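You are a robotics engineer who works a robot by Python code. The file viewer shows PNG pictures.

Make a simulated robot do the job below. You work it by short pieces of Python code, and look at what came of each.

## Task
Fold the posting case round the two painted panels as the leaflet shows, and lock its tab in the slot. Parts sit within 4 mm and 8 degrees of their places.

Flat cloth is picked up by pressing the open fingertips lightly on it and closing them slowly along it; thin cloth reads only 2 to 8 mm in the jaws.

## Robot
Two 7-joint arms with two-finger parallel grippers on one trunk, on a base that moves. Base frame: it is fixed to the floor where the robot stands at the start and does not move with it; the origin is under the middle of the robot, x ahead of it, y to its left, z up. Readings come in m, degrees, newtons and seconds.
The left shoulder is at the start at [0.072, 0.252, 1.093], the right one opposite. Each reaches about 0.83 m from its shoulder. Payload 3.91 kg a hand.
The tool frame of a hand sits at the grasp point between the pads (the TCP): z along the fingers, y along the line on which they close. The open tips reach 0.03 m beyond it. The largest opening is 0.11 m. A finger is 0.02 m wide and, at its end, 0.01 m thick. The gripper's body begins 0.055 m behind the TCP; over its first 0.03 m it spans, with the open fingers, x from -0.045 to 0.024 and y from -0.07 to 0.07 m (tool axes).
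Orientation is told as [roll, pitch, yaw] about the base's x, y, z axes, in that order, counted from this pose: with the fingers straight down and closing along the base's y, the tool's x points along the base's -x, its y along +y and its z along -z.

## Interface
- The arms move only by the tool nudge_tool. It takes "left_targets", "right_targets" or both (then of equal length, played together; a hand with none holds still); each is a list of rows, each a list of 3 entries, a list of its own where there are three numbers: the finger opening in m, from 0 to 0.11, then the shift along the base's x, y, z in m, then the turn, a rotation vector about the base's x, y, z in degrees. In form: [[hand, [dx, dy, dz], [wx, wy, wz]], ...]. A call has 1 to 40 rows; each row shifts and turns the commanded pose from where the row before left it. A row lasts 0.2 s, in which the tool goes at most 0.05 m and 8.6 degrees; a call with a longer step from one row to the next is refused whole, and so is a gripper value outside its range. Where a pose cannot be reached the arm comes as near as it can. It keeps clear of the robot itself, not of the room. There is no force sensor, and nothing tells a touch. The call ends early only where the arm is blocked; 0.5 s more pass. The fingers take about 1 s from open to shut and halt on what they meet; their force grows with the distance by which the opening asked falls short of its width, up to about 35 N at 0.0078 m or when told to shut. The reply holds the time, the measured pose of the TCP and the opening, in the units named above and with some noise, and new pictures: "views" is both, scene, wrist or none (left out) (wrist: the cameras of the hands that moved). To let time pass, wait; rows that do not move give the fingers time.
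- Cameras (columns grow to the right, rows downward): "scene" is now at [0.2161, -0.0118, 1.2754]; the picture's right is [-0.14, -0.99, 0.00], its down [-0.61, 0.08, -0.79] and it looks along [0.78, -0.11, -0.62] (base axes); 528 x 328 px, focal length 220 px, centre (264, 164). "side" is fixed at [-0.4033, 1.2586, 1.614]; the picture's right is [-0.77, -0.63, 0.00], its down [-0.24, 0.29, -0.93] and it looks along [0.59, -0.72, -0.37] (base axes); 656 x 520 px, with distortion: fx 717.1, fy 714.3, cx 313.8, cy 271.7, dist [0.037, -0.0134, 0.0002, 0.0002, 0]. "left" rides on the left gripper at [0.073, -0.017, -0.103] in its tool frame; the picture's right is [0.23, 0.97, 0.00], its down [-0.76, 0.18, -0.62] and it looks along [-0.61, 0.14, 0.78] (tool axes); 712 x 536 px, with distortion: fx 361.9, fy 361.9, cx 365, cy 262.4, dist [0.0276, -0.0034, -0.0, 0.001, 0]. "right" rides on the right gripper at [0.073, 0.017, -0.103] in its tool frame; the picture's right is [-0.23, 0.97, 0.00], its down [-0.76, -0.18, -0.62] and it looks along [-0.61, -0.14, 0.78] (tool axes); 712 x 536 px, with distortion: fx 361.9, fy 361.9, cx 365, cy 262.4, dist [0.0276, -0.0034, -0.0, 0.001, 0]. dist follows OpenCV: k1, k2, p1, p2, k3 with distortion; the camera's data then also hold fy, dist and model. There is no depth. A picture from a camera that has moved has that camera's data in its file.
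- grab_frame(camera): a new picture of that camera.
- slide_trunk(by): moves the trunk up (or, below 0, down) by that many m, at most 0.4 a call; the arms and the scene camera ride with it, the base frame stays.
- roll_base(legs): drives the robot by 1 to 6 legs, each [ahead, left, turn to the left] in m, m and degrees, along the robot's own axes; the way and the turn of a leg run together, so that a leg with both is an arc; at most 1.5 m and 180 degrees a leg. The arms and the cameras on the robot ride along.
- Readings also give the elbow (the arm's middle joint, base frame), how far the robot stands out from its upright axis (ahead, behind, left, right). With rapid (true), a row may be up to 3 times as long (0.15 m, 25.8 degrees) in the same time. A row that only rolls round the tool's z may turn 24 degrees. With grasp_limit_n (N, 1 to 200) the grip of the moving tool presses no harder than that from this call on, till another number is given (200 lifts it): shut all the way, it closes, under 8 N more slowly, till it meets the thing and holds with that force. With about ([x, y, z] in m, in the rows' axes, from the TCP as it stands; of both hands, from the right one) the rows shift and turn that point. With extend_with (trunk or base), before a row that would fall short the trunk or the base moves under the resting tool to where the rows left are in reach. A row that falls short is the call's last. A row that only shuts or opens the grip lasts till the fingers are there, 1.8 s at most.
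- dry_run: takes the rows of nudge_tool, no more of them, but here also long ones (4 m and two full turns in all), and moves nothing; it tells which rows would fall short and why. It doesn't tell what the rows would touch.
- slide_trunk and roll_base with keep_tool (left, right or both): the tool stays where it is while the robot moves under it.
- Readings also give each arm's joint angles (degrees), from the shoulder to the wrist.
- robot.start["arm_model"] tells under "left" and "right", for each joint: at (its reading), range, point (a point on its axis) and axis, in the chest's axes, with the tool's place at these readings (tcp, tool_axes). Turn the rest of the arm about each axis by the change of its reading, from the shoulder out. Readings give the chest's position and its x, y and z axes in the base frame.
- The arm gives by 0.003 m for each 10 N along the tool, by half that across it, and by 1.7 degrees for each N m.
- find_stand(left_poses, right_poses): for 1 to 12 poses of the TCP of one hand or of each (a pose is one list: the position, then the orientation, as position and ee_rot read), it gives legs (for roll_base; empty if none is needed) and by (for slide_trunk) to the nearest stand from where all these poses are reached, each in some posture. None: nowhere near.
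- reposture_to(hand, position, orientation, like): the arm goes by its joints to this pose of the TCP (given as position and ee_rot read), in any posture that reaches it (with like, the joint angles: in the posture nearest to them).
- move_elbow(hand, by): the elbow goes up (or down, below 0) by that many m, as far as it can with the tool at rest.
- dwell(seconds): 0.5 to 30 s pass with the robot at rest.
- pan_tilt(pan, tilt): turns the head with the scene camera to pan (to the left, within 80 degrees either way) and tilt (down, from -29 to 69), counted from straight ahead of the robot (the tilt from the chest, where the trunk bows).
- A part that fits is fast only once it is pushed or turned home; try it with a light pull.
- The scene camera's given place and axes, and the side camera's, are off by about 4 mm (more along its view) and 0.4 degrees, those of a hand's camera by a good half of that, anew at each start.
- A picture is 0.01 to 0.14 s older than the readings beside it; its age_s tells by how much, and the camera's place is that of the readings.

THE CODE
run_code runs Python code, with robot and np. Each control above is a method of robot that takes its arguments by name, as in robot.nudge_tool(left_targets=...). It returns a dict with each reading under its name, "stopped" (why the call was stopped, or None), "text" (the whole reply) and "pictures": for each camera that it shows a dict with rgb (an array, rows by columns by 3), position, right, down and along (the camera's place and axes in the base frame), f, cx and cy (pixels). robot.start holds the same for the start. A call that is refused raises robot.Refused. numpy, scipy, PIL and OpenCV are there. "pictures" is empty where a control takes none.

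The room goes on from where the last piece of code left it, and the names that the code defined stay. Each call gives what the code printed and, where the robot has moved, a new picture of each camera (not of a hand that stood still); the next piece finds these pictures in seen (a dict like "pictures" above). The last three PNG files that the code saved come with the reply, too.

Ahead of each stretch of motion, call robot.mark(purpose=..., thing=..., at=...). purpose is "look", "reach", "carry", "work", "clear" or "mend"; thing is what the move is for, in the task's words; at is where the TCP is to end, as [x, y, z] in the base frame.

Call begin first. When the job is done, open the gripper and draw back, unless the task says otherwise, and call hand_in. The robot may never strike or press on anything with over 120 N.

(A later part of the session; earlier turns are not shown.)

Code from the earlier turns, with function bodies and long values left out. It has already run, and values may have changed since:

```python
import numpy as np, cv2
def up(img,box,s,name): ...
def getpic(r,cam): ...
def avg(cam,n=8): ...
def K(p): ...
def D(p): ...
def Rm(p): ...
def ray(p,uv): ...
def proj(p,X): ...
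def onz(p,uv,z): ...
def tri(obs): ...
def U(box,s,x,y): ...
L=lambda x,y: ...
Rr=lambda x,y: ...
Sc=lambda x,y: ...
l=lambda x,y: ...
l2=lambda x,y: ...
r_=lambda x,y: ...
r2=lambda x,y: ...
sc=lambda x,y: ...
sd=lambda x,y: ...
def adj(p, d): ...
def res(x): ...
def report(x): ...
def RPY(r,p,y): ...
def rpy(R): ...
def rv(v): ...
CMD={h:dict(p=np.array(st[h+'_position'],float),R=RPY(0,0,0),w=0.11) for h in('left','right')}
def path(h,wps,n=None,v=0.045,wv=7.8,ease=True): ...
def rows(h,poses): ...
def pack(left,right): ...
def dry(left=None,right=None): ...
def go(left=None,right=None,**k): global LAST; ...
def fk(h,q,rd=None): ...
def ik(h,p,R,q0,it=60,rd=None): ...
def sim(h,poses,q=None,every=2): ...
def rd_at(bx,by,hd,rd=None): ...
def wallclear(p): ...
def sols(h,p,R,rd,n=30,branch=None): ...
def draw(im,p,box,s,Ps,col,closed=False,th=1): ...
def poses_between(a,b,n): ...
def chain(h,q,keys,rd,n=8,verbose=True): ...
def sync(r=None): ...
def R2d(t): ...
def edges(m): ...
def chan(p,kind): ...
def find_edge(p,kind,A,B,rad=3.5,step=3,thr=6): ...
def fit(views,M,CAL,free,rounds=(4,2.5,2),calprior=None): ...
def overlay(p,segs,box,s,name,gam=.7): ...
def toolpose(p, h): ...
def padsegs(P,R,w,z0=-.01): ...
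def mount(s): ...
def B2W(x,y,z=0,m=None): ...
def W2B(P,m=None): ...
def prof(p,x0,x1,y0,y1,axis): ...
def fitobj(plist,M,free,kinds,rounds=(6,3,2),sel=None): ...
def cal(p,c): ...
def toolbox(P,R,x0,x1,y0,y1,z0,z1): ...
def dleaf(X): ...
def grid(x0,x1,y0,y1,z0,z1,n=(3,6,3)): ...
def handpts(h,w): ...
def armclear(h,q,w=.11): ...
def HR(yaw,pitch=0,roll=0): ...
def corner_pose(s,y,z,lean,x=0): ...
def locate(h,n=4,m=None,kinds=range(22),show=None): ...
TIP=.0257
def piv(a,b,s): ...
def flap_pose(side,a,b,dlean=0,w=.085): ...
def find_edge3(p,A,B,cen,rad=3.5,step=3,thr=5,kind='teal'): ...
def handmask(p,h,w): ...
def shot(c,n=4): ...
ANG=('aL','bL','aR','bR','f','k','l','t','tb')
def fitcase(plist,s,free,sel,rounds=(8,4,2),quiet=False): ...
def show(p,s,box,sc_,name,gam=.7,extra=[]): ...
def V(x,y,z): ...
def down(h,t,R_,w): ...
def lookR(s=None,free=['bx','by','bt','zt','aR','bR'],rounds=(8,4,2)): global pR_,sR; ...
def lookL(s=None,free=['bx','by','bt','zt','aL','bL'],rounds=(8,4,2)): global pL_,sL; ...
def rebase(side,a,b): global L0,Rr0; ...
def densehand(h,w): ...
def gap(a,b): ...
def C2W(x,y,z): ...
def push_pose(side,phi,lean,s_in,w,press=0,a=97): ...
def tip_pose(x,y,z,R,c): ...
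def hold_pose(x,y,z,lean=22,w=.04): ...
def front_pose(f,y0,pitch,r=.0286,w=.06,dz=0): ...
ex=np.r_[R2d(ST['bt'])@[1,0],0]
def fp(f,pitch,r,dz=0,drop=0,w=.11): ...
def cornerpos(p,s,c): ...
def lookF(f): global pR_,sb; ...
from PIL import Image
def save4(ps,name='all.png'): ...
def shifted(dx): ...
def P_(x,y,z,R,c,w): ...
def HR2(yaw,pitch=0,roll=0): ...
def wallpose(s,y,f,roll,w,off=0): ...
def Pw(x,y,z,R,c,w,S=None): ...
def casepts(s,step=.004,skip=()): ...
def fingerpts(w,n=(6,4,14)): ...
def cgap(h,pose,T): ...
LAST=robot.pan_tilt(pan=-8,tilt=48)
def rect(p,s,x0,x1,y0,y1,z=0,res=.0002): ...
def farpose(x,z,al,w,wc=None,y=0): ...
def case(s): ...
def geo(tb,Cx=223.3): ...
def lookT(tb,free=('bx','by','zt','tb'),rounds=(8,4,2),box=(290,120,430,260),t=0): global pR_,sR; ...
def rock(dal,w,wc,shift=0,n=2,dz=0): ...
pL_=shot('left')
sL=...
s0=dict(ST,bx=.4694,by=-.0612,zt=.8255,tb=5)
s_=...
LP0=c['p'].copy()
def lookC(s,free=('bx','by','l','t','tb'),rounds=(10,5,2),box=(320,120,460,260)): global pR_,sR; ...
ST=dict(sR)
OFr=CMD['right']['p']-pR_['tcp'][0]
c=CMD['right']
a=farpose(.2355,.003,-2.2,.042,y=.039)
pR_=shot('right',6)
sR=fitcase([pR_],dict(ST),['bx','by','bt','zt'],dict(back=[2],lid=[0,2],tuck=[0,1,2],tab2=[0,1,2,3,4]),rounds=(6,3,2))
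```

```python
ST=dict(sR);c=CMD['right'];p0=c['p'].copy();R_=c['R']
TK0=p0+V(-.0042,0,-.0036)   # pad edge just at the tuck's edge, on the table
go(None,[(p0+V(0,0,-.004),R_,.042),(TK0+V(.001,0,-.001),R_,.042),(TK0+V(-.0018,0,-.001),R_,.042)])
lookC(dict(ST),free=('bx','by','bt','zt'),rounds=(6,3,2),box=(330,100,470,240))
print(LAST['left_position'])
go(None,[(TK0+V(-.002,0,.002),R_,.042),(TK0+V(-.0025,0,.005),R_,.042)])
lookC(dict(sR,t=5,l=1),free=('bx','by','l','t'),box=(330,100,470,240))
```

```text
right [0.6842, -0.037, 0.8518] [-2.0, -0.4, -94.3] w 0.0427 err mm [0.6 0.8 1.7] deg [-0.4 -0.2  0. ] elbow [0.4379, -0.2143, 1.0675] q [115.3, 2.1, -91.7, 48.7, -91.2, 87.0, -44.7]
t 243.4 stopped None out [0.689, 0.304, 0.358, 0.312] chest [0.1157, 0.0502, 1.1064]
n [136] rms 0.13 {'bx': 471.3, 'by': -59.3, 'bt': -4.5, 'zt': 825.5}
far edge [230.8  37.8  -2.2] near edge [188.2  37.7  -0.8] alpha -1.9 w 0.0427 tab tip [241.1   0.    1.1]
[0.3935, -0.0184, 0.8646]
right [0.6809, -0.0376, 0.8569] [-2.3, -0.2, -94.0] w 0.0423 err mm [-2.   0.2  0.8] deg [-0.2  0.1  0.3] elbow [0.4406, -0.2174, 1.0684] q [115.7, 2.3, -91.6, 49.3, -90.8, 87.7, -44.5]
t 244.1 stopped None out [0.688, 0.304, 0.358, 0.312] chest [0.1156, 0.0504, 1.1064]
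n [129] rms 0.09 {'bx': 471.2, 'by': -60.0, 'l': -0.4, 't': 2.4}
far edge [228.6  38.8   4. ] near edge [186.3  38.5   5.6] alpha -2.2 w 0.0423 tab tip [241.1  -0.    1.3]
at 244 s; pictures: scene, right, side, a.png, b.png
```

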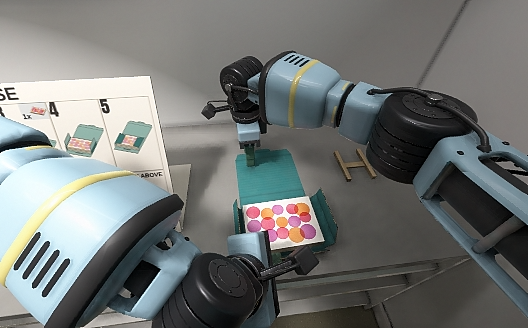

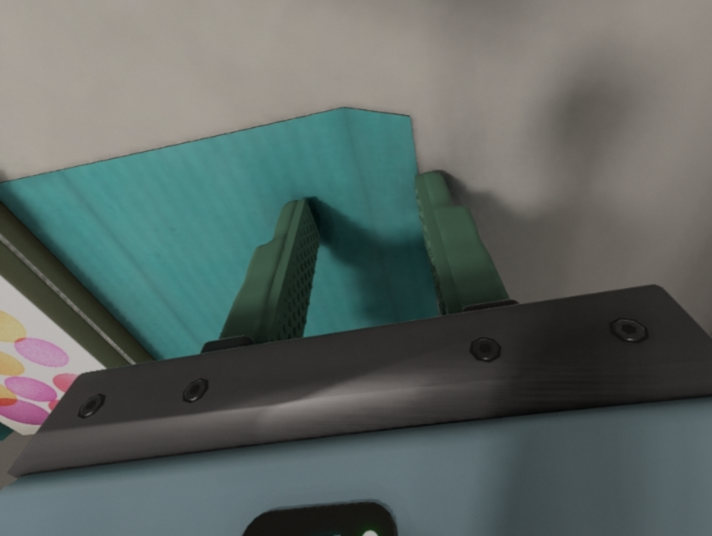

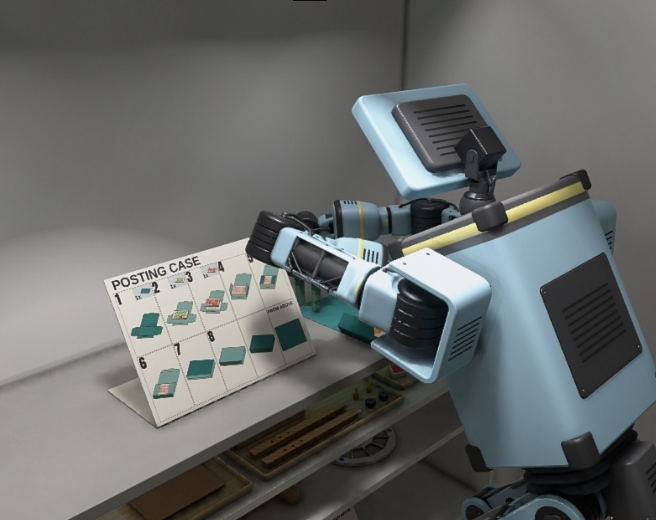

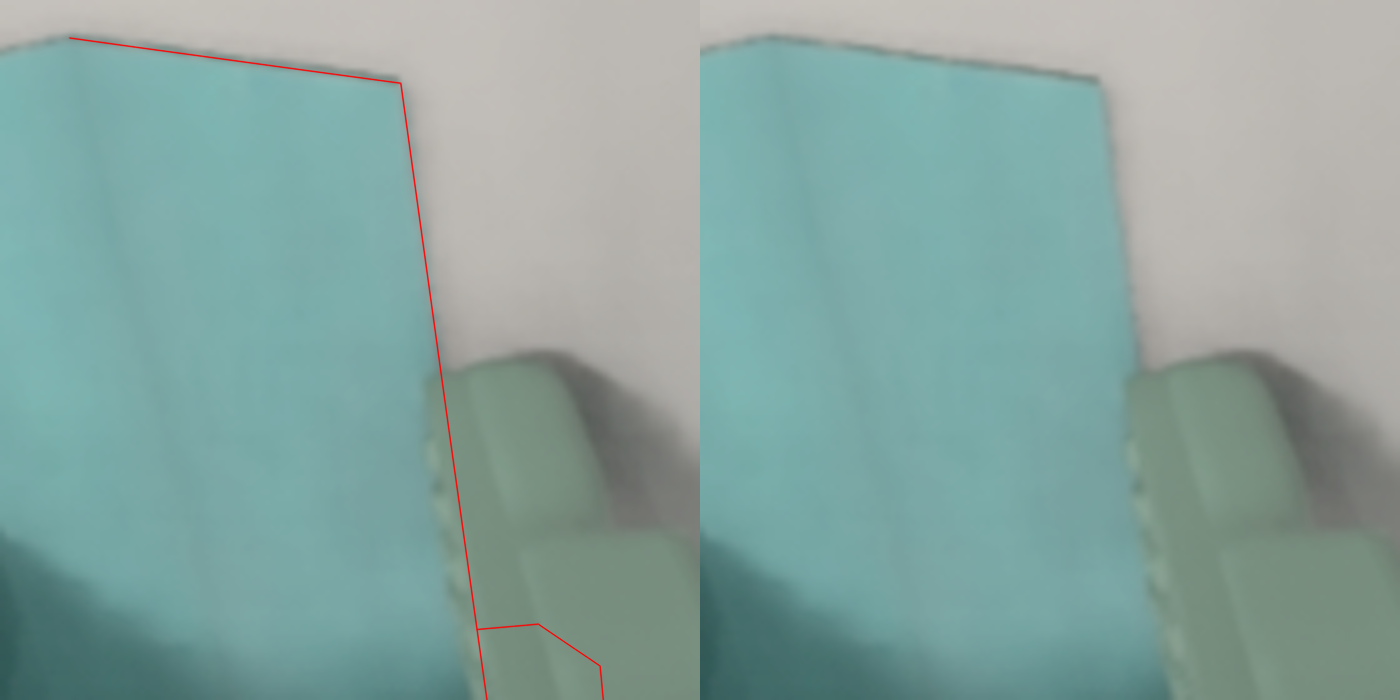

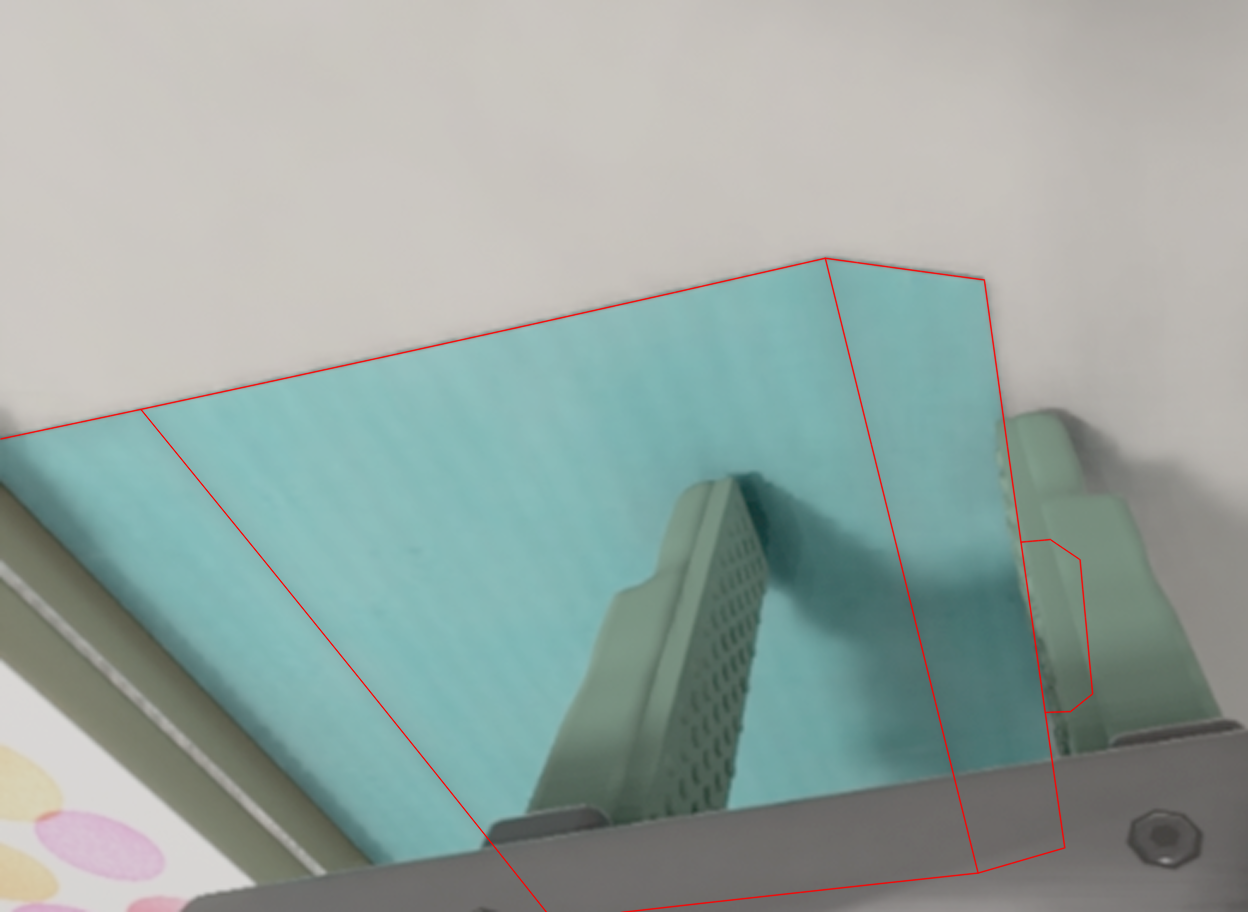

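```python
ST=dict(sR,l=0,t=0,tb=6,zt=.8252);ST0b=dict(ST)
for dx in (0,.01,.02):
    p,R,w=farpose(.2435-dx,.001,-10,.022);q,e=ik('right',p,R,LAST['right_joint angles'],it=200);print(dx,q.round(0),round(e,4))
c=CMD['left']
def rolled(rho,dx,base):
    A=C2W(0,-.0776,-.0012);Q=rv(ex*rho);return (A+Q@(base[0]-A)+V(-dx,0,0),Q@base[1],0.0)
PIN1=(c['p'].copy(),c['R'].copy(),0.0)
a=rolled(3.5,.018,PIN1);q,e=ik('left',a[0],a[1],LAST['left_joint angles']);print(q.round(0),e,a[0]-c['p'])
b=farpose(.245-.018,.004,-10,.024)
dry([a],[b])
```

```text
0 [115. -14. -91.   6. -88.  94. -72.] 0.0042
0.01 [115.  -4. -91.  26. -87.  94. -61.] 0.0
0.02 [115.   0. -91.  36. -87.  94. -56.] 0.0
[ 134.    6. -114.  137. -133.   68.   49.] 6.158431579129454e-06 [-0.0182 -0.0012  0.0068]
every row is in reach
at 244 s; pictures: scene, side
```

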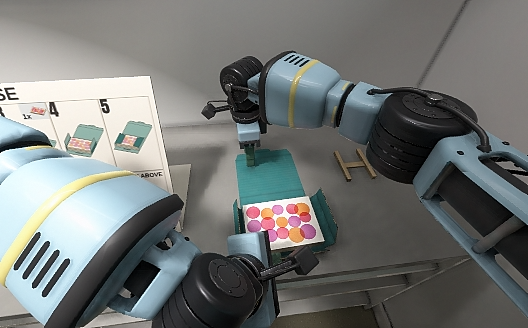

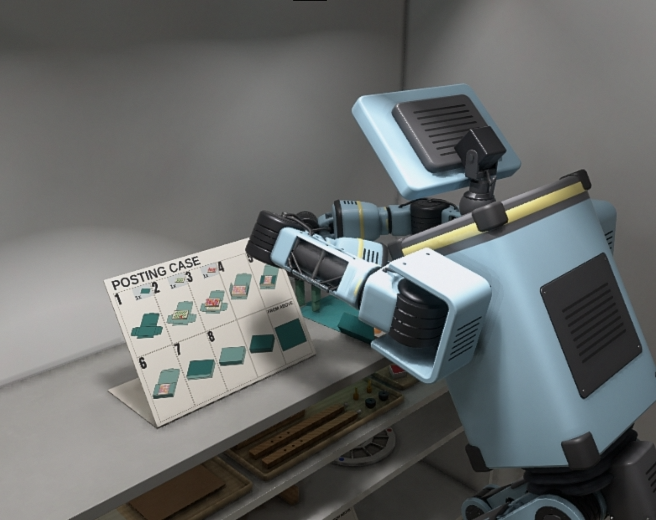

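```python
_case2=case
def case(s):
    out=_case2(s)
    if s.get('ro',0):
        A=B2W(0,-.0776,-.0012,s);Q=rv(np.r_[R2d(s['bt'])@[1,0],0]*s['ro']);out={k:(v-A)@Q.T+A for k,v in out.items()}
    return out
ANG=list(ANG)+['ro']
OFr=V(.0003,.0004,0)
pl=[rolled(r,d,PIN1) for r,d in((0,.002),(0,.007),(.8,.013),(2,.017),(3.1,.018),(3.5,.018))]
v=V(-.018,0,0);ST=dict(ST,bx=ST['bx']+v[0],by=ST['by']+v[1],ro=0)
b=farpose(.2465,.009,-10,.028);c=CMD['right']
pr=path('right',[(c['p']+V(0,-.008,.012),HR(270,4,0),.036),b],n=6)
robot.mark(purpose='mend',thing='tab of the posting case',at=[float(x) for x in b[0]])
go(pl+[pl[-1]],pr+[pr[-1]],grasp_limit_n=30)
lookC(dict(ST,ro=3),free=('bx','by','bt','ro'),rounds=(12,6,2),box=(310,110,450,250))
pL_=shot('left');sL=fitcase([pL_],dict(ST,ro=3),['bx','by','ro','f'],dict(front=[0,1,2],wallR=[0,1,2],back=[2],lid=[2]),rounds=(8,4,2))
```

```text
left [0.3762, -0.0232, 0.8712] [-27.8, 19.0, 74.2] w 0.0004 err mm [-0.  -3.9 -0.1] deg [-0.2 -0.   0.3] elbow [0.4845, 0.2698, 1.158] q [133.0, 5.2, -112.9, 136.3, -132.7, 68.9, 48.8]
right [0.6893, -0.076, 0.8619] [-9.9, -0.1, -94.3] w 0.0284 err mm [-0.8  0.7 -0. ] deg [-0.1 -0.1  0. ] elbow [0.4401, -0.2053, 1.0688] q [115.7, 0.0, -90.3, 35.2, -86.8, 94.7, -56.1]
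t 246.0 stopped None out [0.728, 0.304, 0.334, 0.307] chest [0.1157, 0.0504, 1.1064]
n [227] rms 0.19 {'bx': 452.4, 'by': -61.1, 'bt': -4.3, 'ro': 3.8}
far edge [245.7   0.8   9.5] near edge [217.7   0.7  14.4] alpha -9.9 w 0.0284 tab tip [241.1  -0.3   6.3]
n [56] rms 0.07 {'bx': 453.7, 'by': -58.6, 'ro': 3.2, 'f': 64.0}
at 246 s; pictures: scene, right, left, side, a.png, b.png
```

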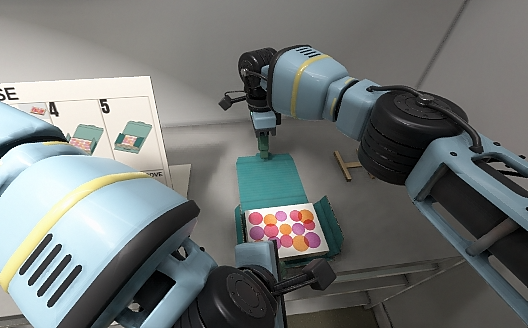

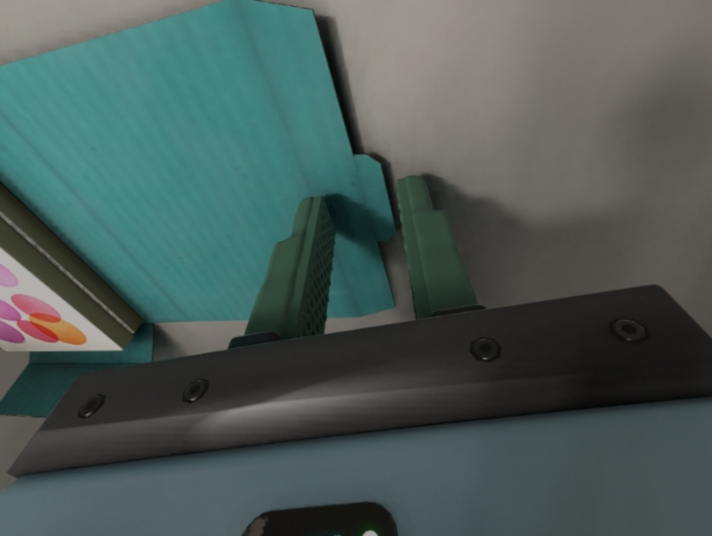

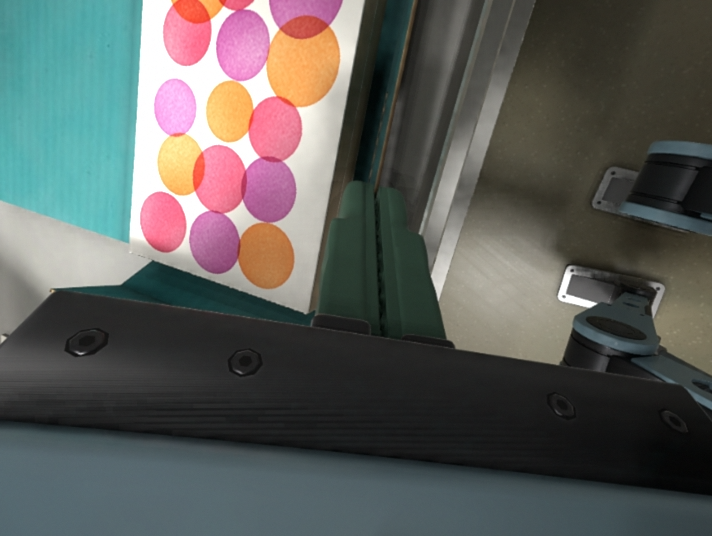

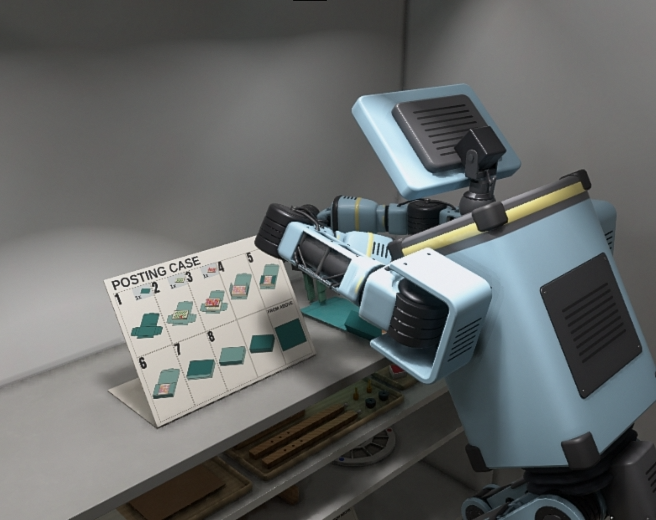

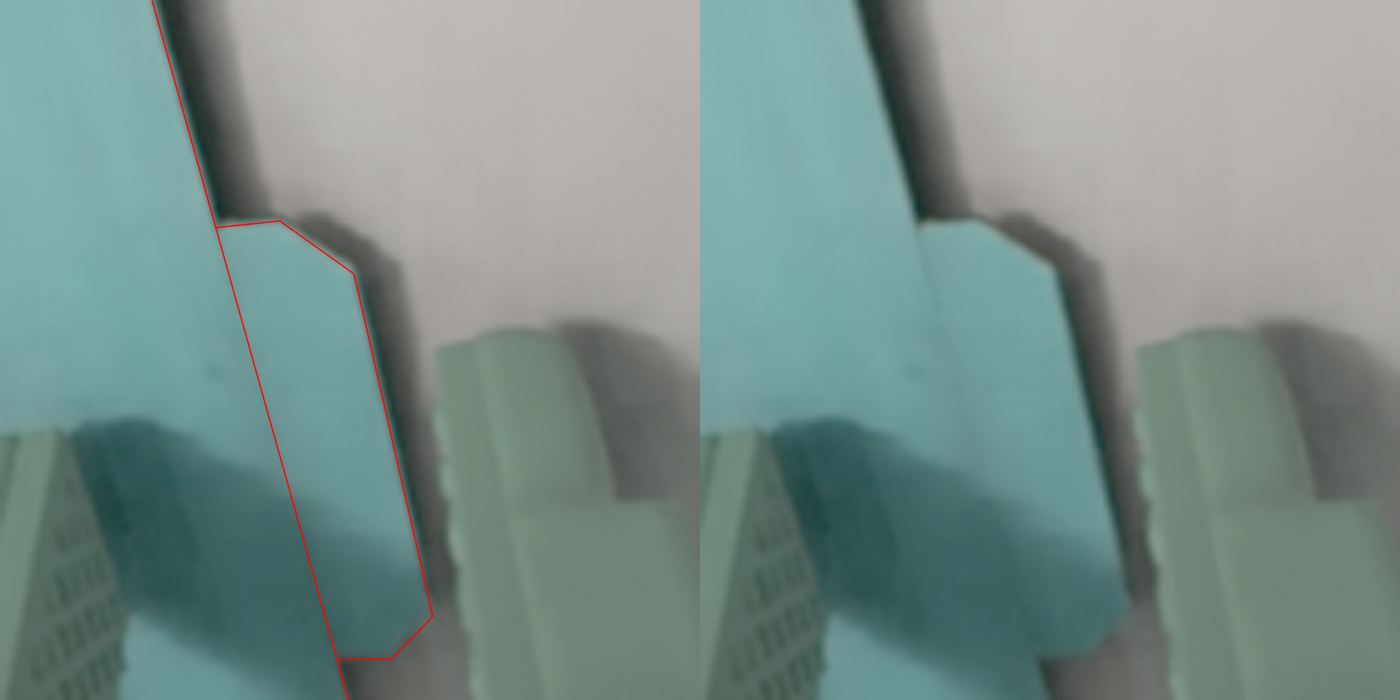

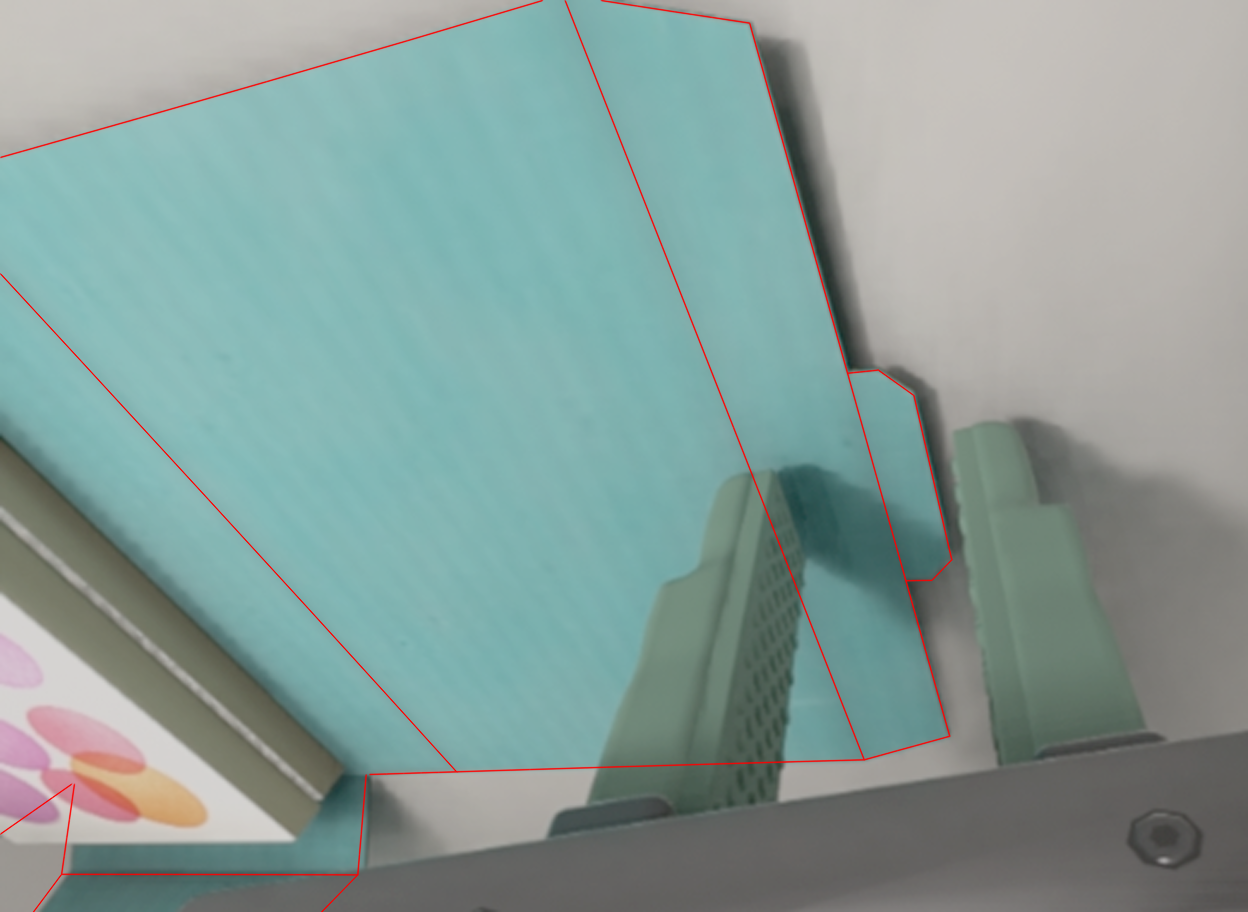

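```python
ST=dict(sR);OFr=CMD['right']['p']-pR_['tcp'][0];print(OFr*1000)
def cenpose(x,z,al,wc,ro=0,y=0):
    R=rv(ex*ro)@HR(270,-al,0);return (tip_pose(x,y,z,R,[0,0,TIP])+OFr,R,wc)
a=cenpose(.2295,.0075,-12.5,.0325,2.5);b=cenpose(.2287,.0035,-13,.0325,3.5)
sim('right',[a,b],every=1)
robot.mark(purpose='mend',thing='tab of the posting case',at=[float(x) for x in b[0]])
go(None,[a,b,b,(b[0],b[1],.008)],grasp_limit_n=3.5)
lookC(dict(ST,bx=ST['bx']-.002),free=('bx','by','bt','ro','tb'),rounds=(10,5,2),box=(310,110,450,250))
```

```text
[ 2.152   1.3702 -0.511 ]
0 [ 0.689 -0.078  0.857] [115.  -1. -89.  30. -85.  95. -60.] e0.0001 elbow [ 0.441 -0.197  1.066]
1 [ 0.688 -0.079  0.853] [114.  -1. -89.  30. -85.  95. -61.] e0.0001 elbow [ 0.44  -0.197  1.063]
right [0.6892, -0.0795, 0.8545] [-12.6, 3.3, -94.5] w 0.0147 err mm [ 1.  -0.7  1.3] deg [-0.2 -0.4 -0.2] elbow [0.4378, -0.1987, 1.0679] q [114.4, -0.9, -88.8, 30.3, -84.9, 95.1, -60.3]
t 251.8 stopped None out [0.737, 0.304, 0.335, 0.308] chest [0.1157, 0.0503, 1.1064]
n [137] rms 0.15 {'bx': 452.7, 'by': -61.4, 'bt': -4.4, 'ro': 3.3, 'tb': 2.4}
far edge [239.4   1.   -0.5] near edge [225.    0.8   2.6] alpha -12.6 w 0.0147 tab tip [241.2  -0.2   4.9]
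at 255 s; pictures: scene, right, side, a.png, b.png
```

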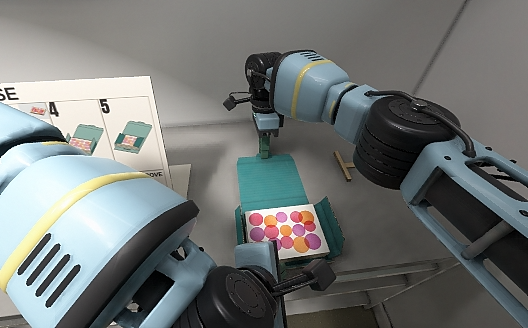

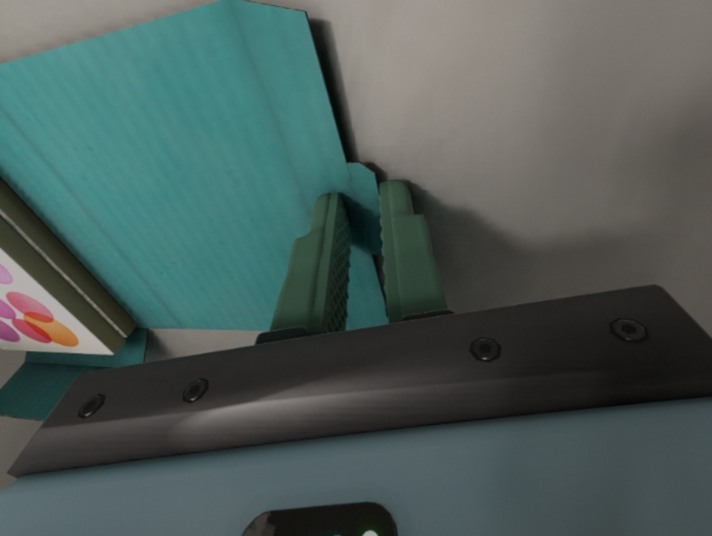

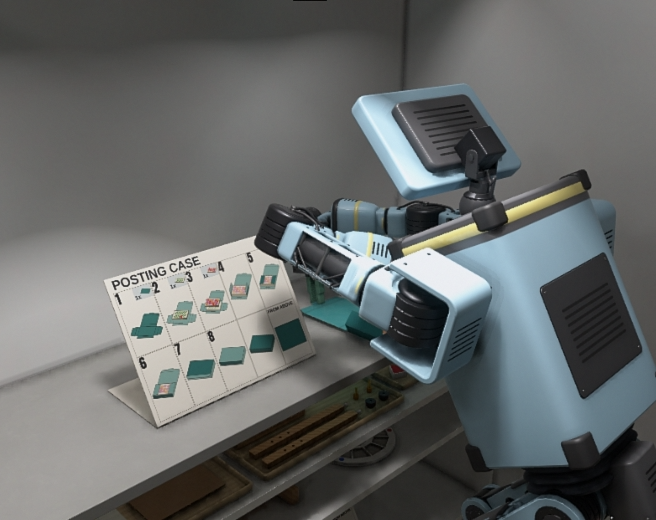

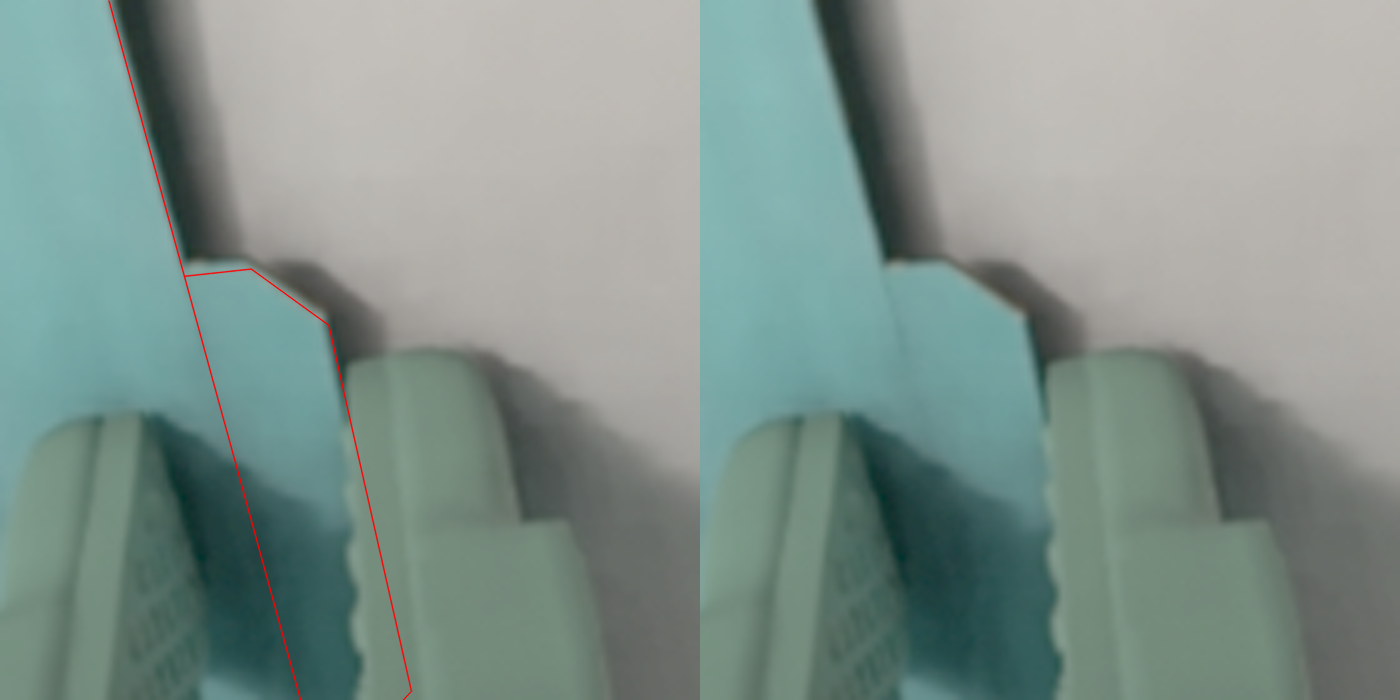

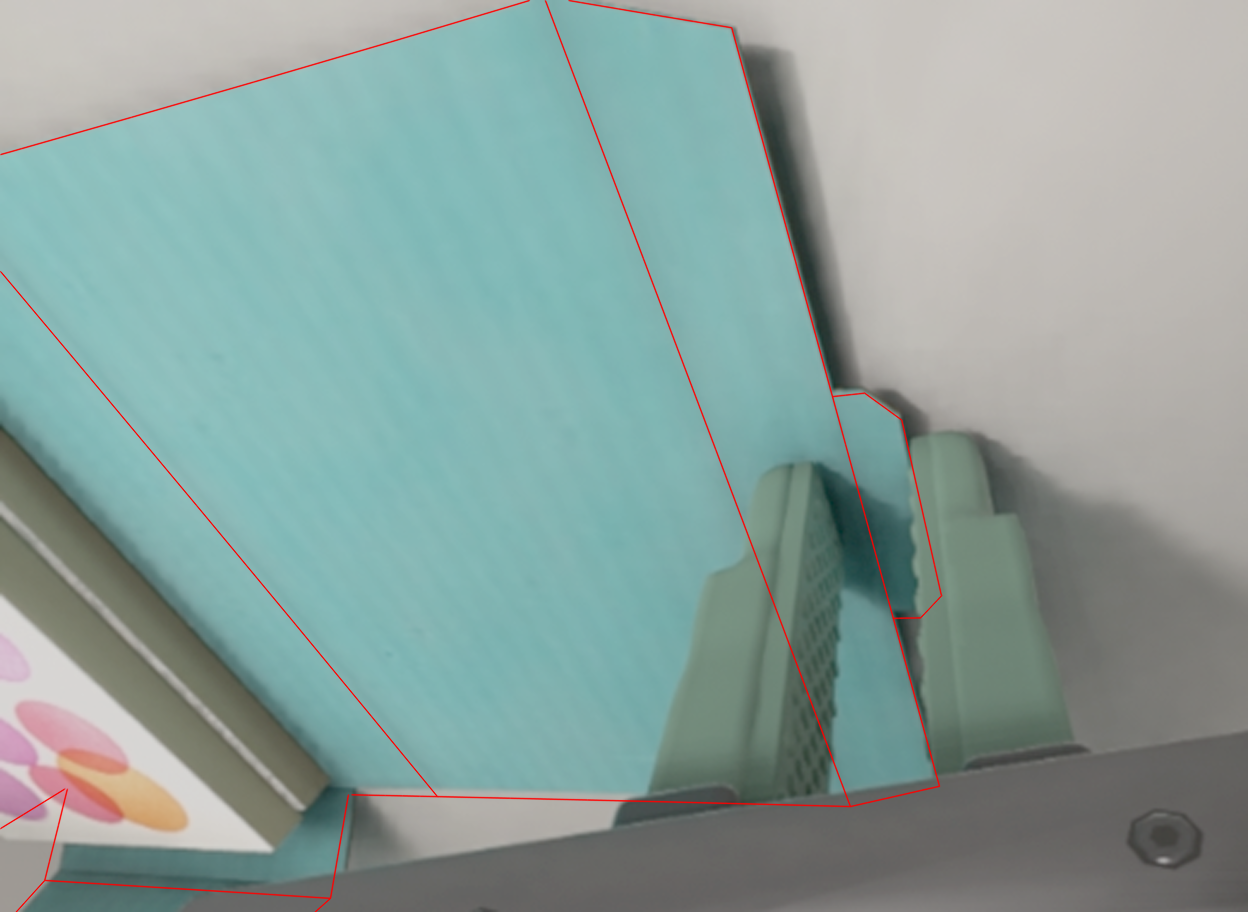

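```python
c=CMD['right'];w=.0145;P=c['p']+c['R']@[0,w/2,TIP-.0033];pr=[];pl=[]
for u in (.17,.38,.6,.82,1):
    R=rv(ex*3.5*(1-u))@HR(270,13-19*u,0);Q=R@c['R'].T
    pr.append((P+V(-.0008*u*u,0,0)+Q@(c['p']-P),R,.008));pl.append(rolled(3.5*(1-min(1,u*1.15)),.018,PIN1))
robot.mark(purpose='work',thing='tab of the posting case',at=[float(x) for x in pr[-1][0]])
go(pl,pr)
ST=dict(sR,ro=0)
lookC(dict(ST,tb=28),free=('bx','by','zt','tb'),rounds=(10,5,2),box=(300,110,440,250))
```

```text
left [0.3749, -0.0195, 0.8646] [-27.5, 22.5, 73.8] w 0.0004 err mm [-1.6 -2.9  0.2] deg [ 0.1  0.9 -0.3] elbow [0.489, 0.2823, 1.1469] q [131.2, 7.4, -114.8, 137.7, -138.3, 67.0, 51.0]
right [0.6822, -0.077, 0.8526] [6.6, -0.1, -94.3] w 0.0069 err mm [ 2.1 -0.3  1.3] deg [-0.1 -0.6  0. ] elbow [0.4294, -0.2808, 1.0705] q [116.0, 13.3, -93.0, 66.4, -97.4, 80.8, -37.4]
t 257.6 stopped None out [0.68, 0.304, 0.348, 0.369] chest [0.1154, 0.0504, 1.1068]
n [119] rms 0.27 {'bx': 449.6, 'by': -60.3, 'zt': 829.3, 'tb': 33.9}
far edge [238.5   0.8  -2.4] near edge [231.7   0.8  -3.2] alpha 6.6 w 0.0069 tab tip [239.5   0.    5.7]
at 258 s; pictures: scene, right, left, side, a.png, b.png
```

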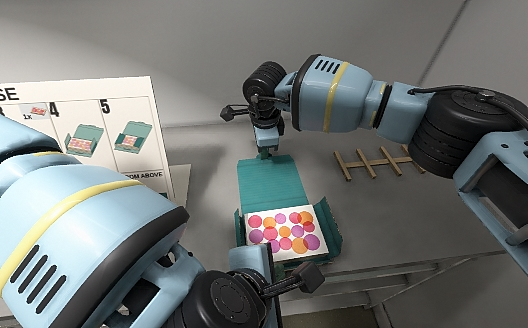

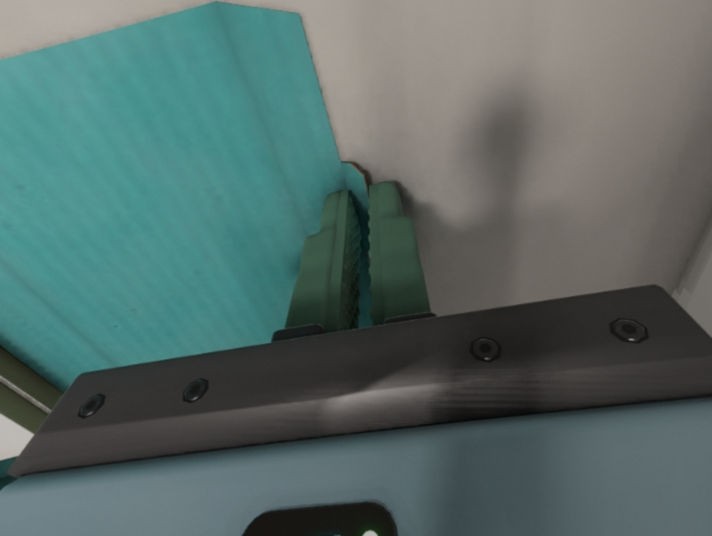

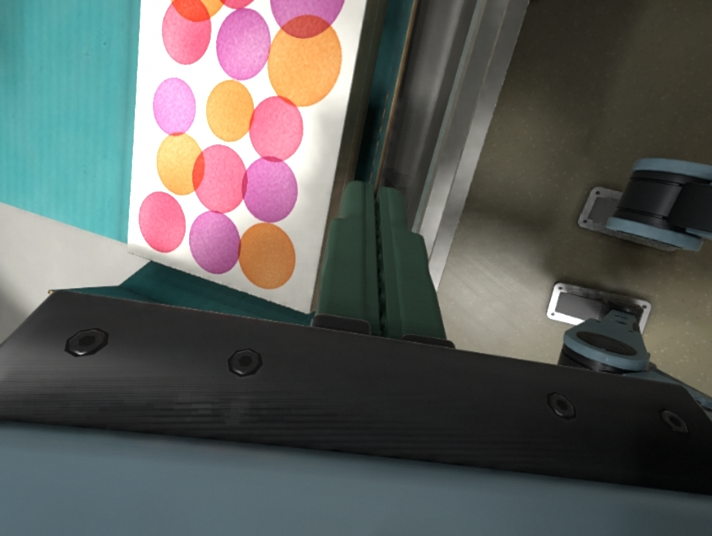

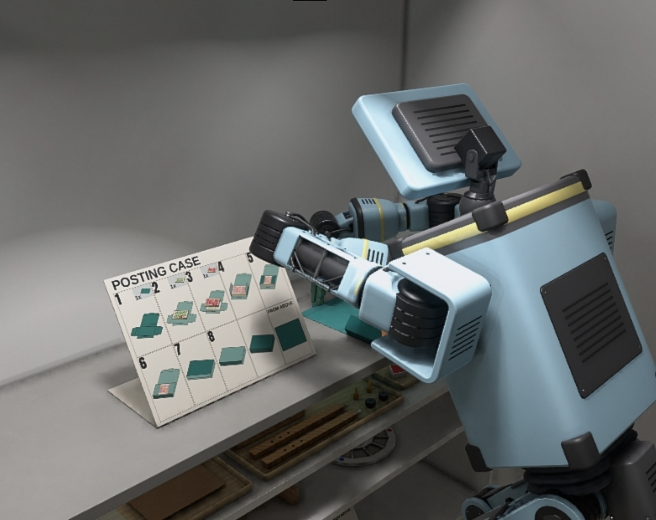

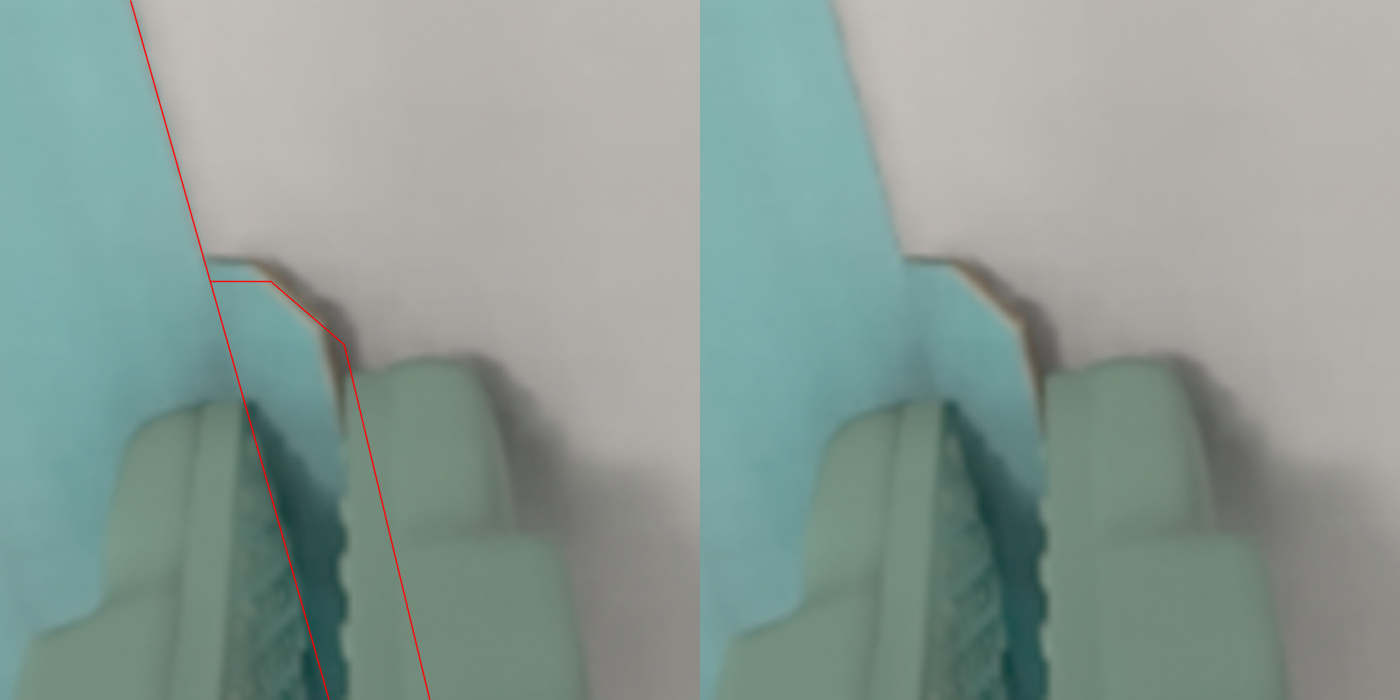

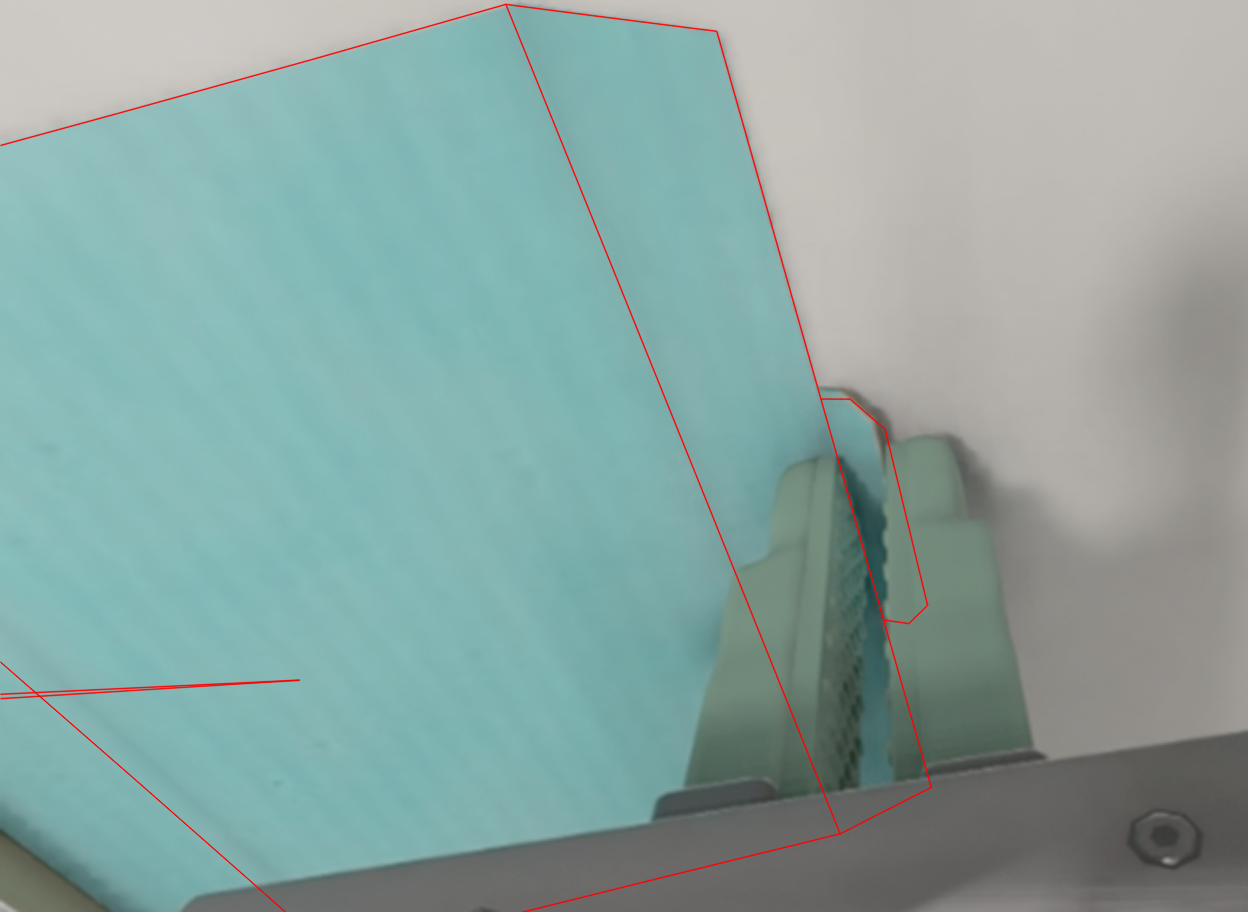

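```python
SU=dict(ST,bx=.4524,by=-.0611,bt=np.radians(-4.35),zt=.8252,ro=0);ST=dict(SU);OFr=V(.001,.001,0)
c=CMD['right'];print('commanded far edge',W2B(c['p']-OFr+c['R']@[0,.0035,TIP],SU)*1000)
def fpz(x,z,al,w=.007,wc=.008): return farpose(x/1e3,z/1e3,al,w,wc)
pr=[fpz(234.3,2.2,12),fpz(233.6,3.6,17),fpz(232.6,5,20),fpz(231.3,6,21)]
go(None,pr)
def lookB(tb,box=(300,110,440,250),free=('bx','by','bt')):
    global pR_,sR
    pR_=shot('right',6);sR=fitcase([pR_],dict(SU,bx=SU['bx']-.0015,tb=tb),list(free),dict(back=[2],lid=[0,2],tuck=[0,1,2]),rounds=(8,4,2))
    w=LAST['right_width']
    print('far edge',cornerpos(pR_,sR,[0,w/2,TIP]),'near edge',cornerpos(pR_,sR,[0,-w/2,TIP]),'alpha',round(float(np.degrees(np.arcsin(pR_['tcp'][1][:,2]@ex))),1),'w',w)
    overlay(pR_,[case(sR)['tuck']]+[case(dict(sR,tb=a))['tab2'][:4] for a in np.atleast_1d(tb)],box,5,'a.png',.5);a=np.array(Image.open('a.png'))
    b=cv2.resize((255*(pR_['rgb'][box[1]:box[3],box[0]:box[2]]/255.)**.5).astype(np.uint8),None,fx=5,fy=5,interpolation=cv2.INTER_CUBIC)
    Image.fromarray(np.hstack([a,b])).save('a.png')
lookB(85)
```

```text
commanded far edge [233.3514   0.6866   0.8996]
right [0.6718, -0.0748, 0.8547] [20.9, -0.2, -94.6] w 0.0088 err mm [0.1 2.  0.8] deg [-0.2  0.1 -0.3] elbow [0.4233, -0.3158, 1.0767] q [118.8, 19.4, -98.0, 84.1, -110.4, 72.9, -21.8]
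t 258.9 stopped None out [0.653, 0.305, 0.348, 0.404] chest [0.1166, 0.0515, 1.1025]
n [126] rms 0.10 {'bx': 450.0, 'by': -59.9, 'bt': -4.7}
far edge [234.1   1.7   6.8] near edge [225.9   1.6   3.7] alpha 21.0 w 0.0088
at 259 s; pictures: scene, right, side, a.png
```

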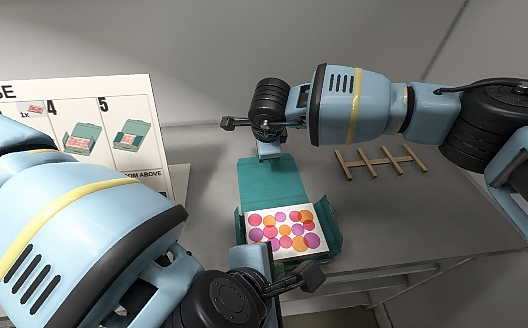

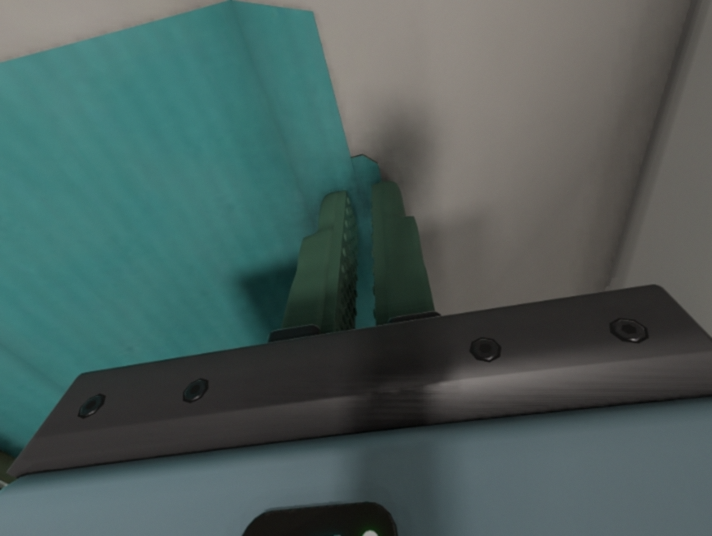

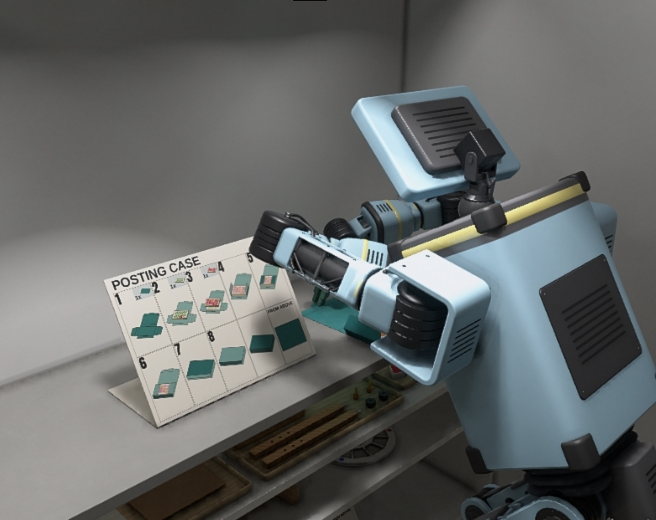

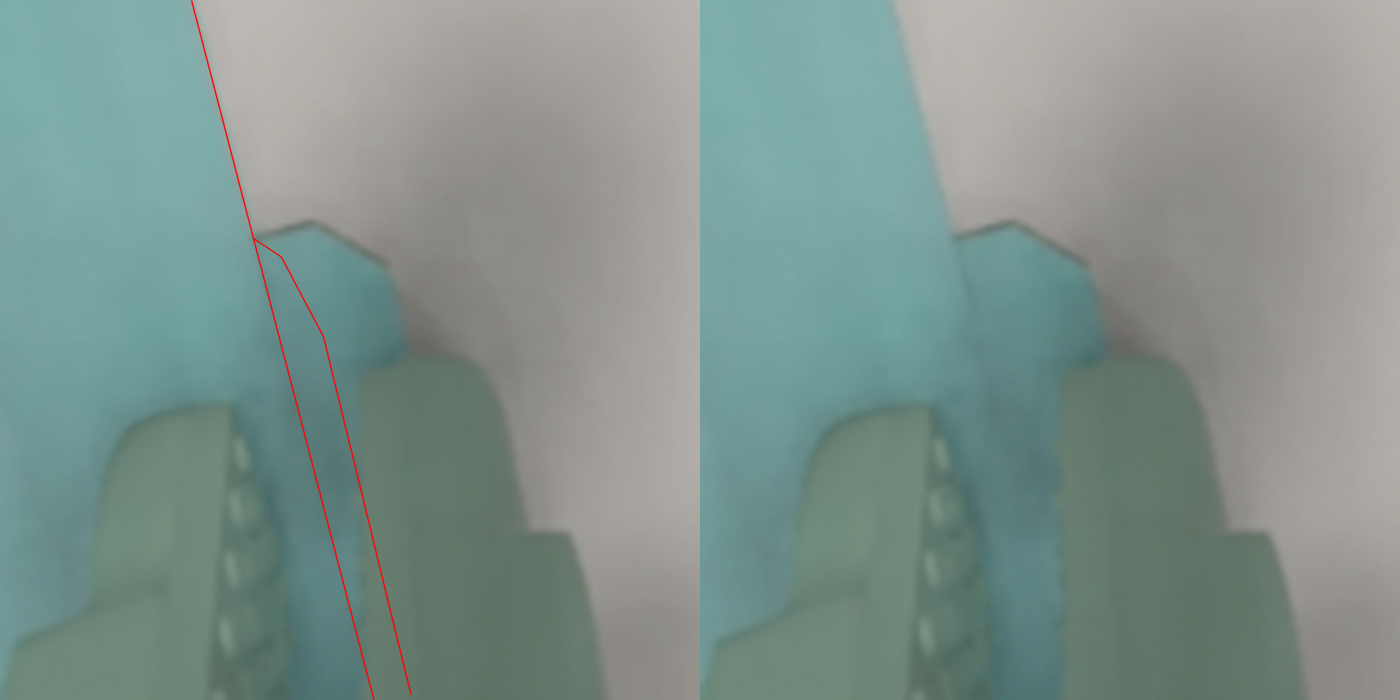

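```python
SU=dict(SU,bx=.4512,by=-.0605,bt=np.radians(-4.5),tb=3);ST=dict(SU);OFr=V(.0005,.0005,0)
def farp(x,z,al,w,ro=0,wc=None,y=0):
    R=rv(ex*ro)@HR(270,-al,0);return (tip_pose(x/1e3,y/1e3,z/1e3,R,[0,w/2,TIP])+OFr,R,w if wc is None else wc)
c=CMD['right'];b=farp(246.5,13,-13,.036,5)
pr=path('right',[(c['p']+V(.004,0,.010),HR(270,-10,0),.03),b],n=7)+[b]
pl=[rolled(r,.018,PIN1) for r in(0,0,1,2.6,4.4,5.8,6.5,6.5)]
sim('right',pr,every=7)
robot.mark(purpose='mend',thing='tab of the posting case',at=[float(x) for x in b[0]])
go(pl,pr,grasp_limit_n=30)
lookC(dict(ST,ro=6.3),free=('bx','by','bt','ro','zt'),rounds=(12,6,2),box=(310,110,450,250))
```

```text
0 [ 0.673 -0.077  0.858] [ 119.   19.  -97.   81. -106.   74.  -25.] e0.0000 elbow [ 0.424 -0.311  1.08 ]
7 [ 0.686 -0.081  0.867] [117.   2. -90.  36. -81.  95. -58.] e0.0000 elbow [ 0.442 -0.217  1.07 ]
left [0.3769, -0.0234, 0.8787] [-27.3, 15.9, 74.1] w 0.0004 err mm [ 0.9 -1.5  1.5] deg [-0.  -0.2  0. ] elbow [0.48, 0.2624, 1.17] q [136.1, 3.6, -111.2, 135.1, -126.5, 69.1, 46.4]
right [0.6844, -0.0803, 0.8674] [-13.0, 5.0, -94.4] w 0.0355 err mm [-1.1  0.7  0.2] deg [ 0.   0.  -0.1] elbow [0.4395, -0.22, 1.0687] q [116.4, 2.4, -89.4, 36.2, -81.6, 95.4, -57.8]
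t 261.2 stopped None out [0.735, 0.305, 0.324, 0.313] chest [0.1167, 0.0515, 1.1025]
n [197] rms 0.16 {'bx': 453.8, 'by': -60.0, 'bt': -4.6, 'ro': 6.7, 'zt': 823.7}
far edge [242.3   0.7  13.3] near edge [207.7  -0.2  21.3] alpha -13.1 w 0.0355 tab tip [241.2  -0.7   9.5]
at 261 s; pictures: scene, right, left, side, a.png, b.png
```

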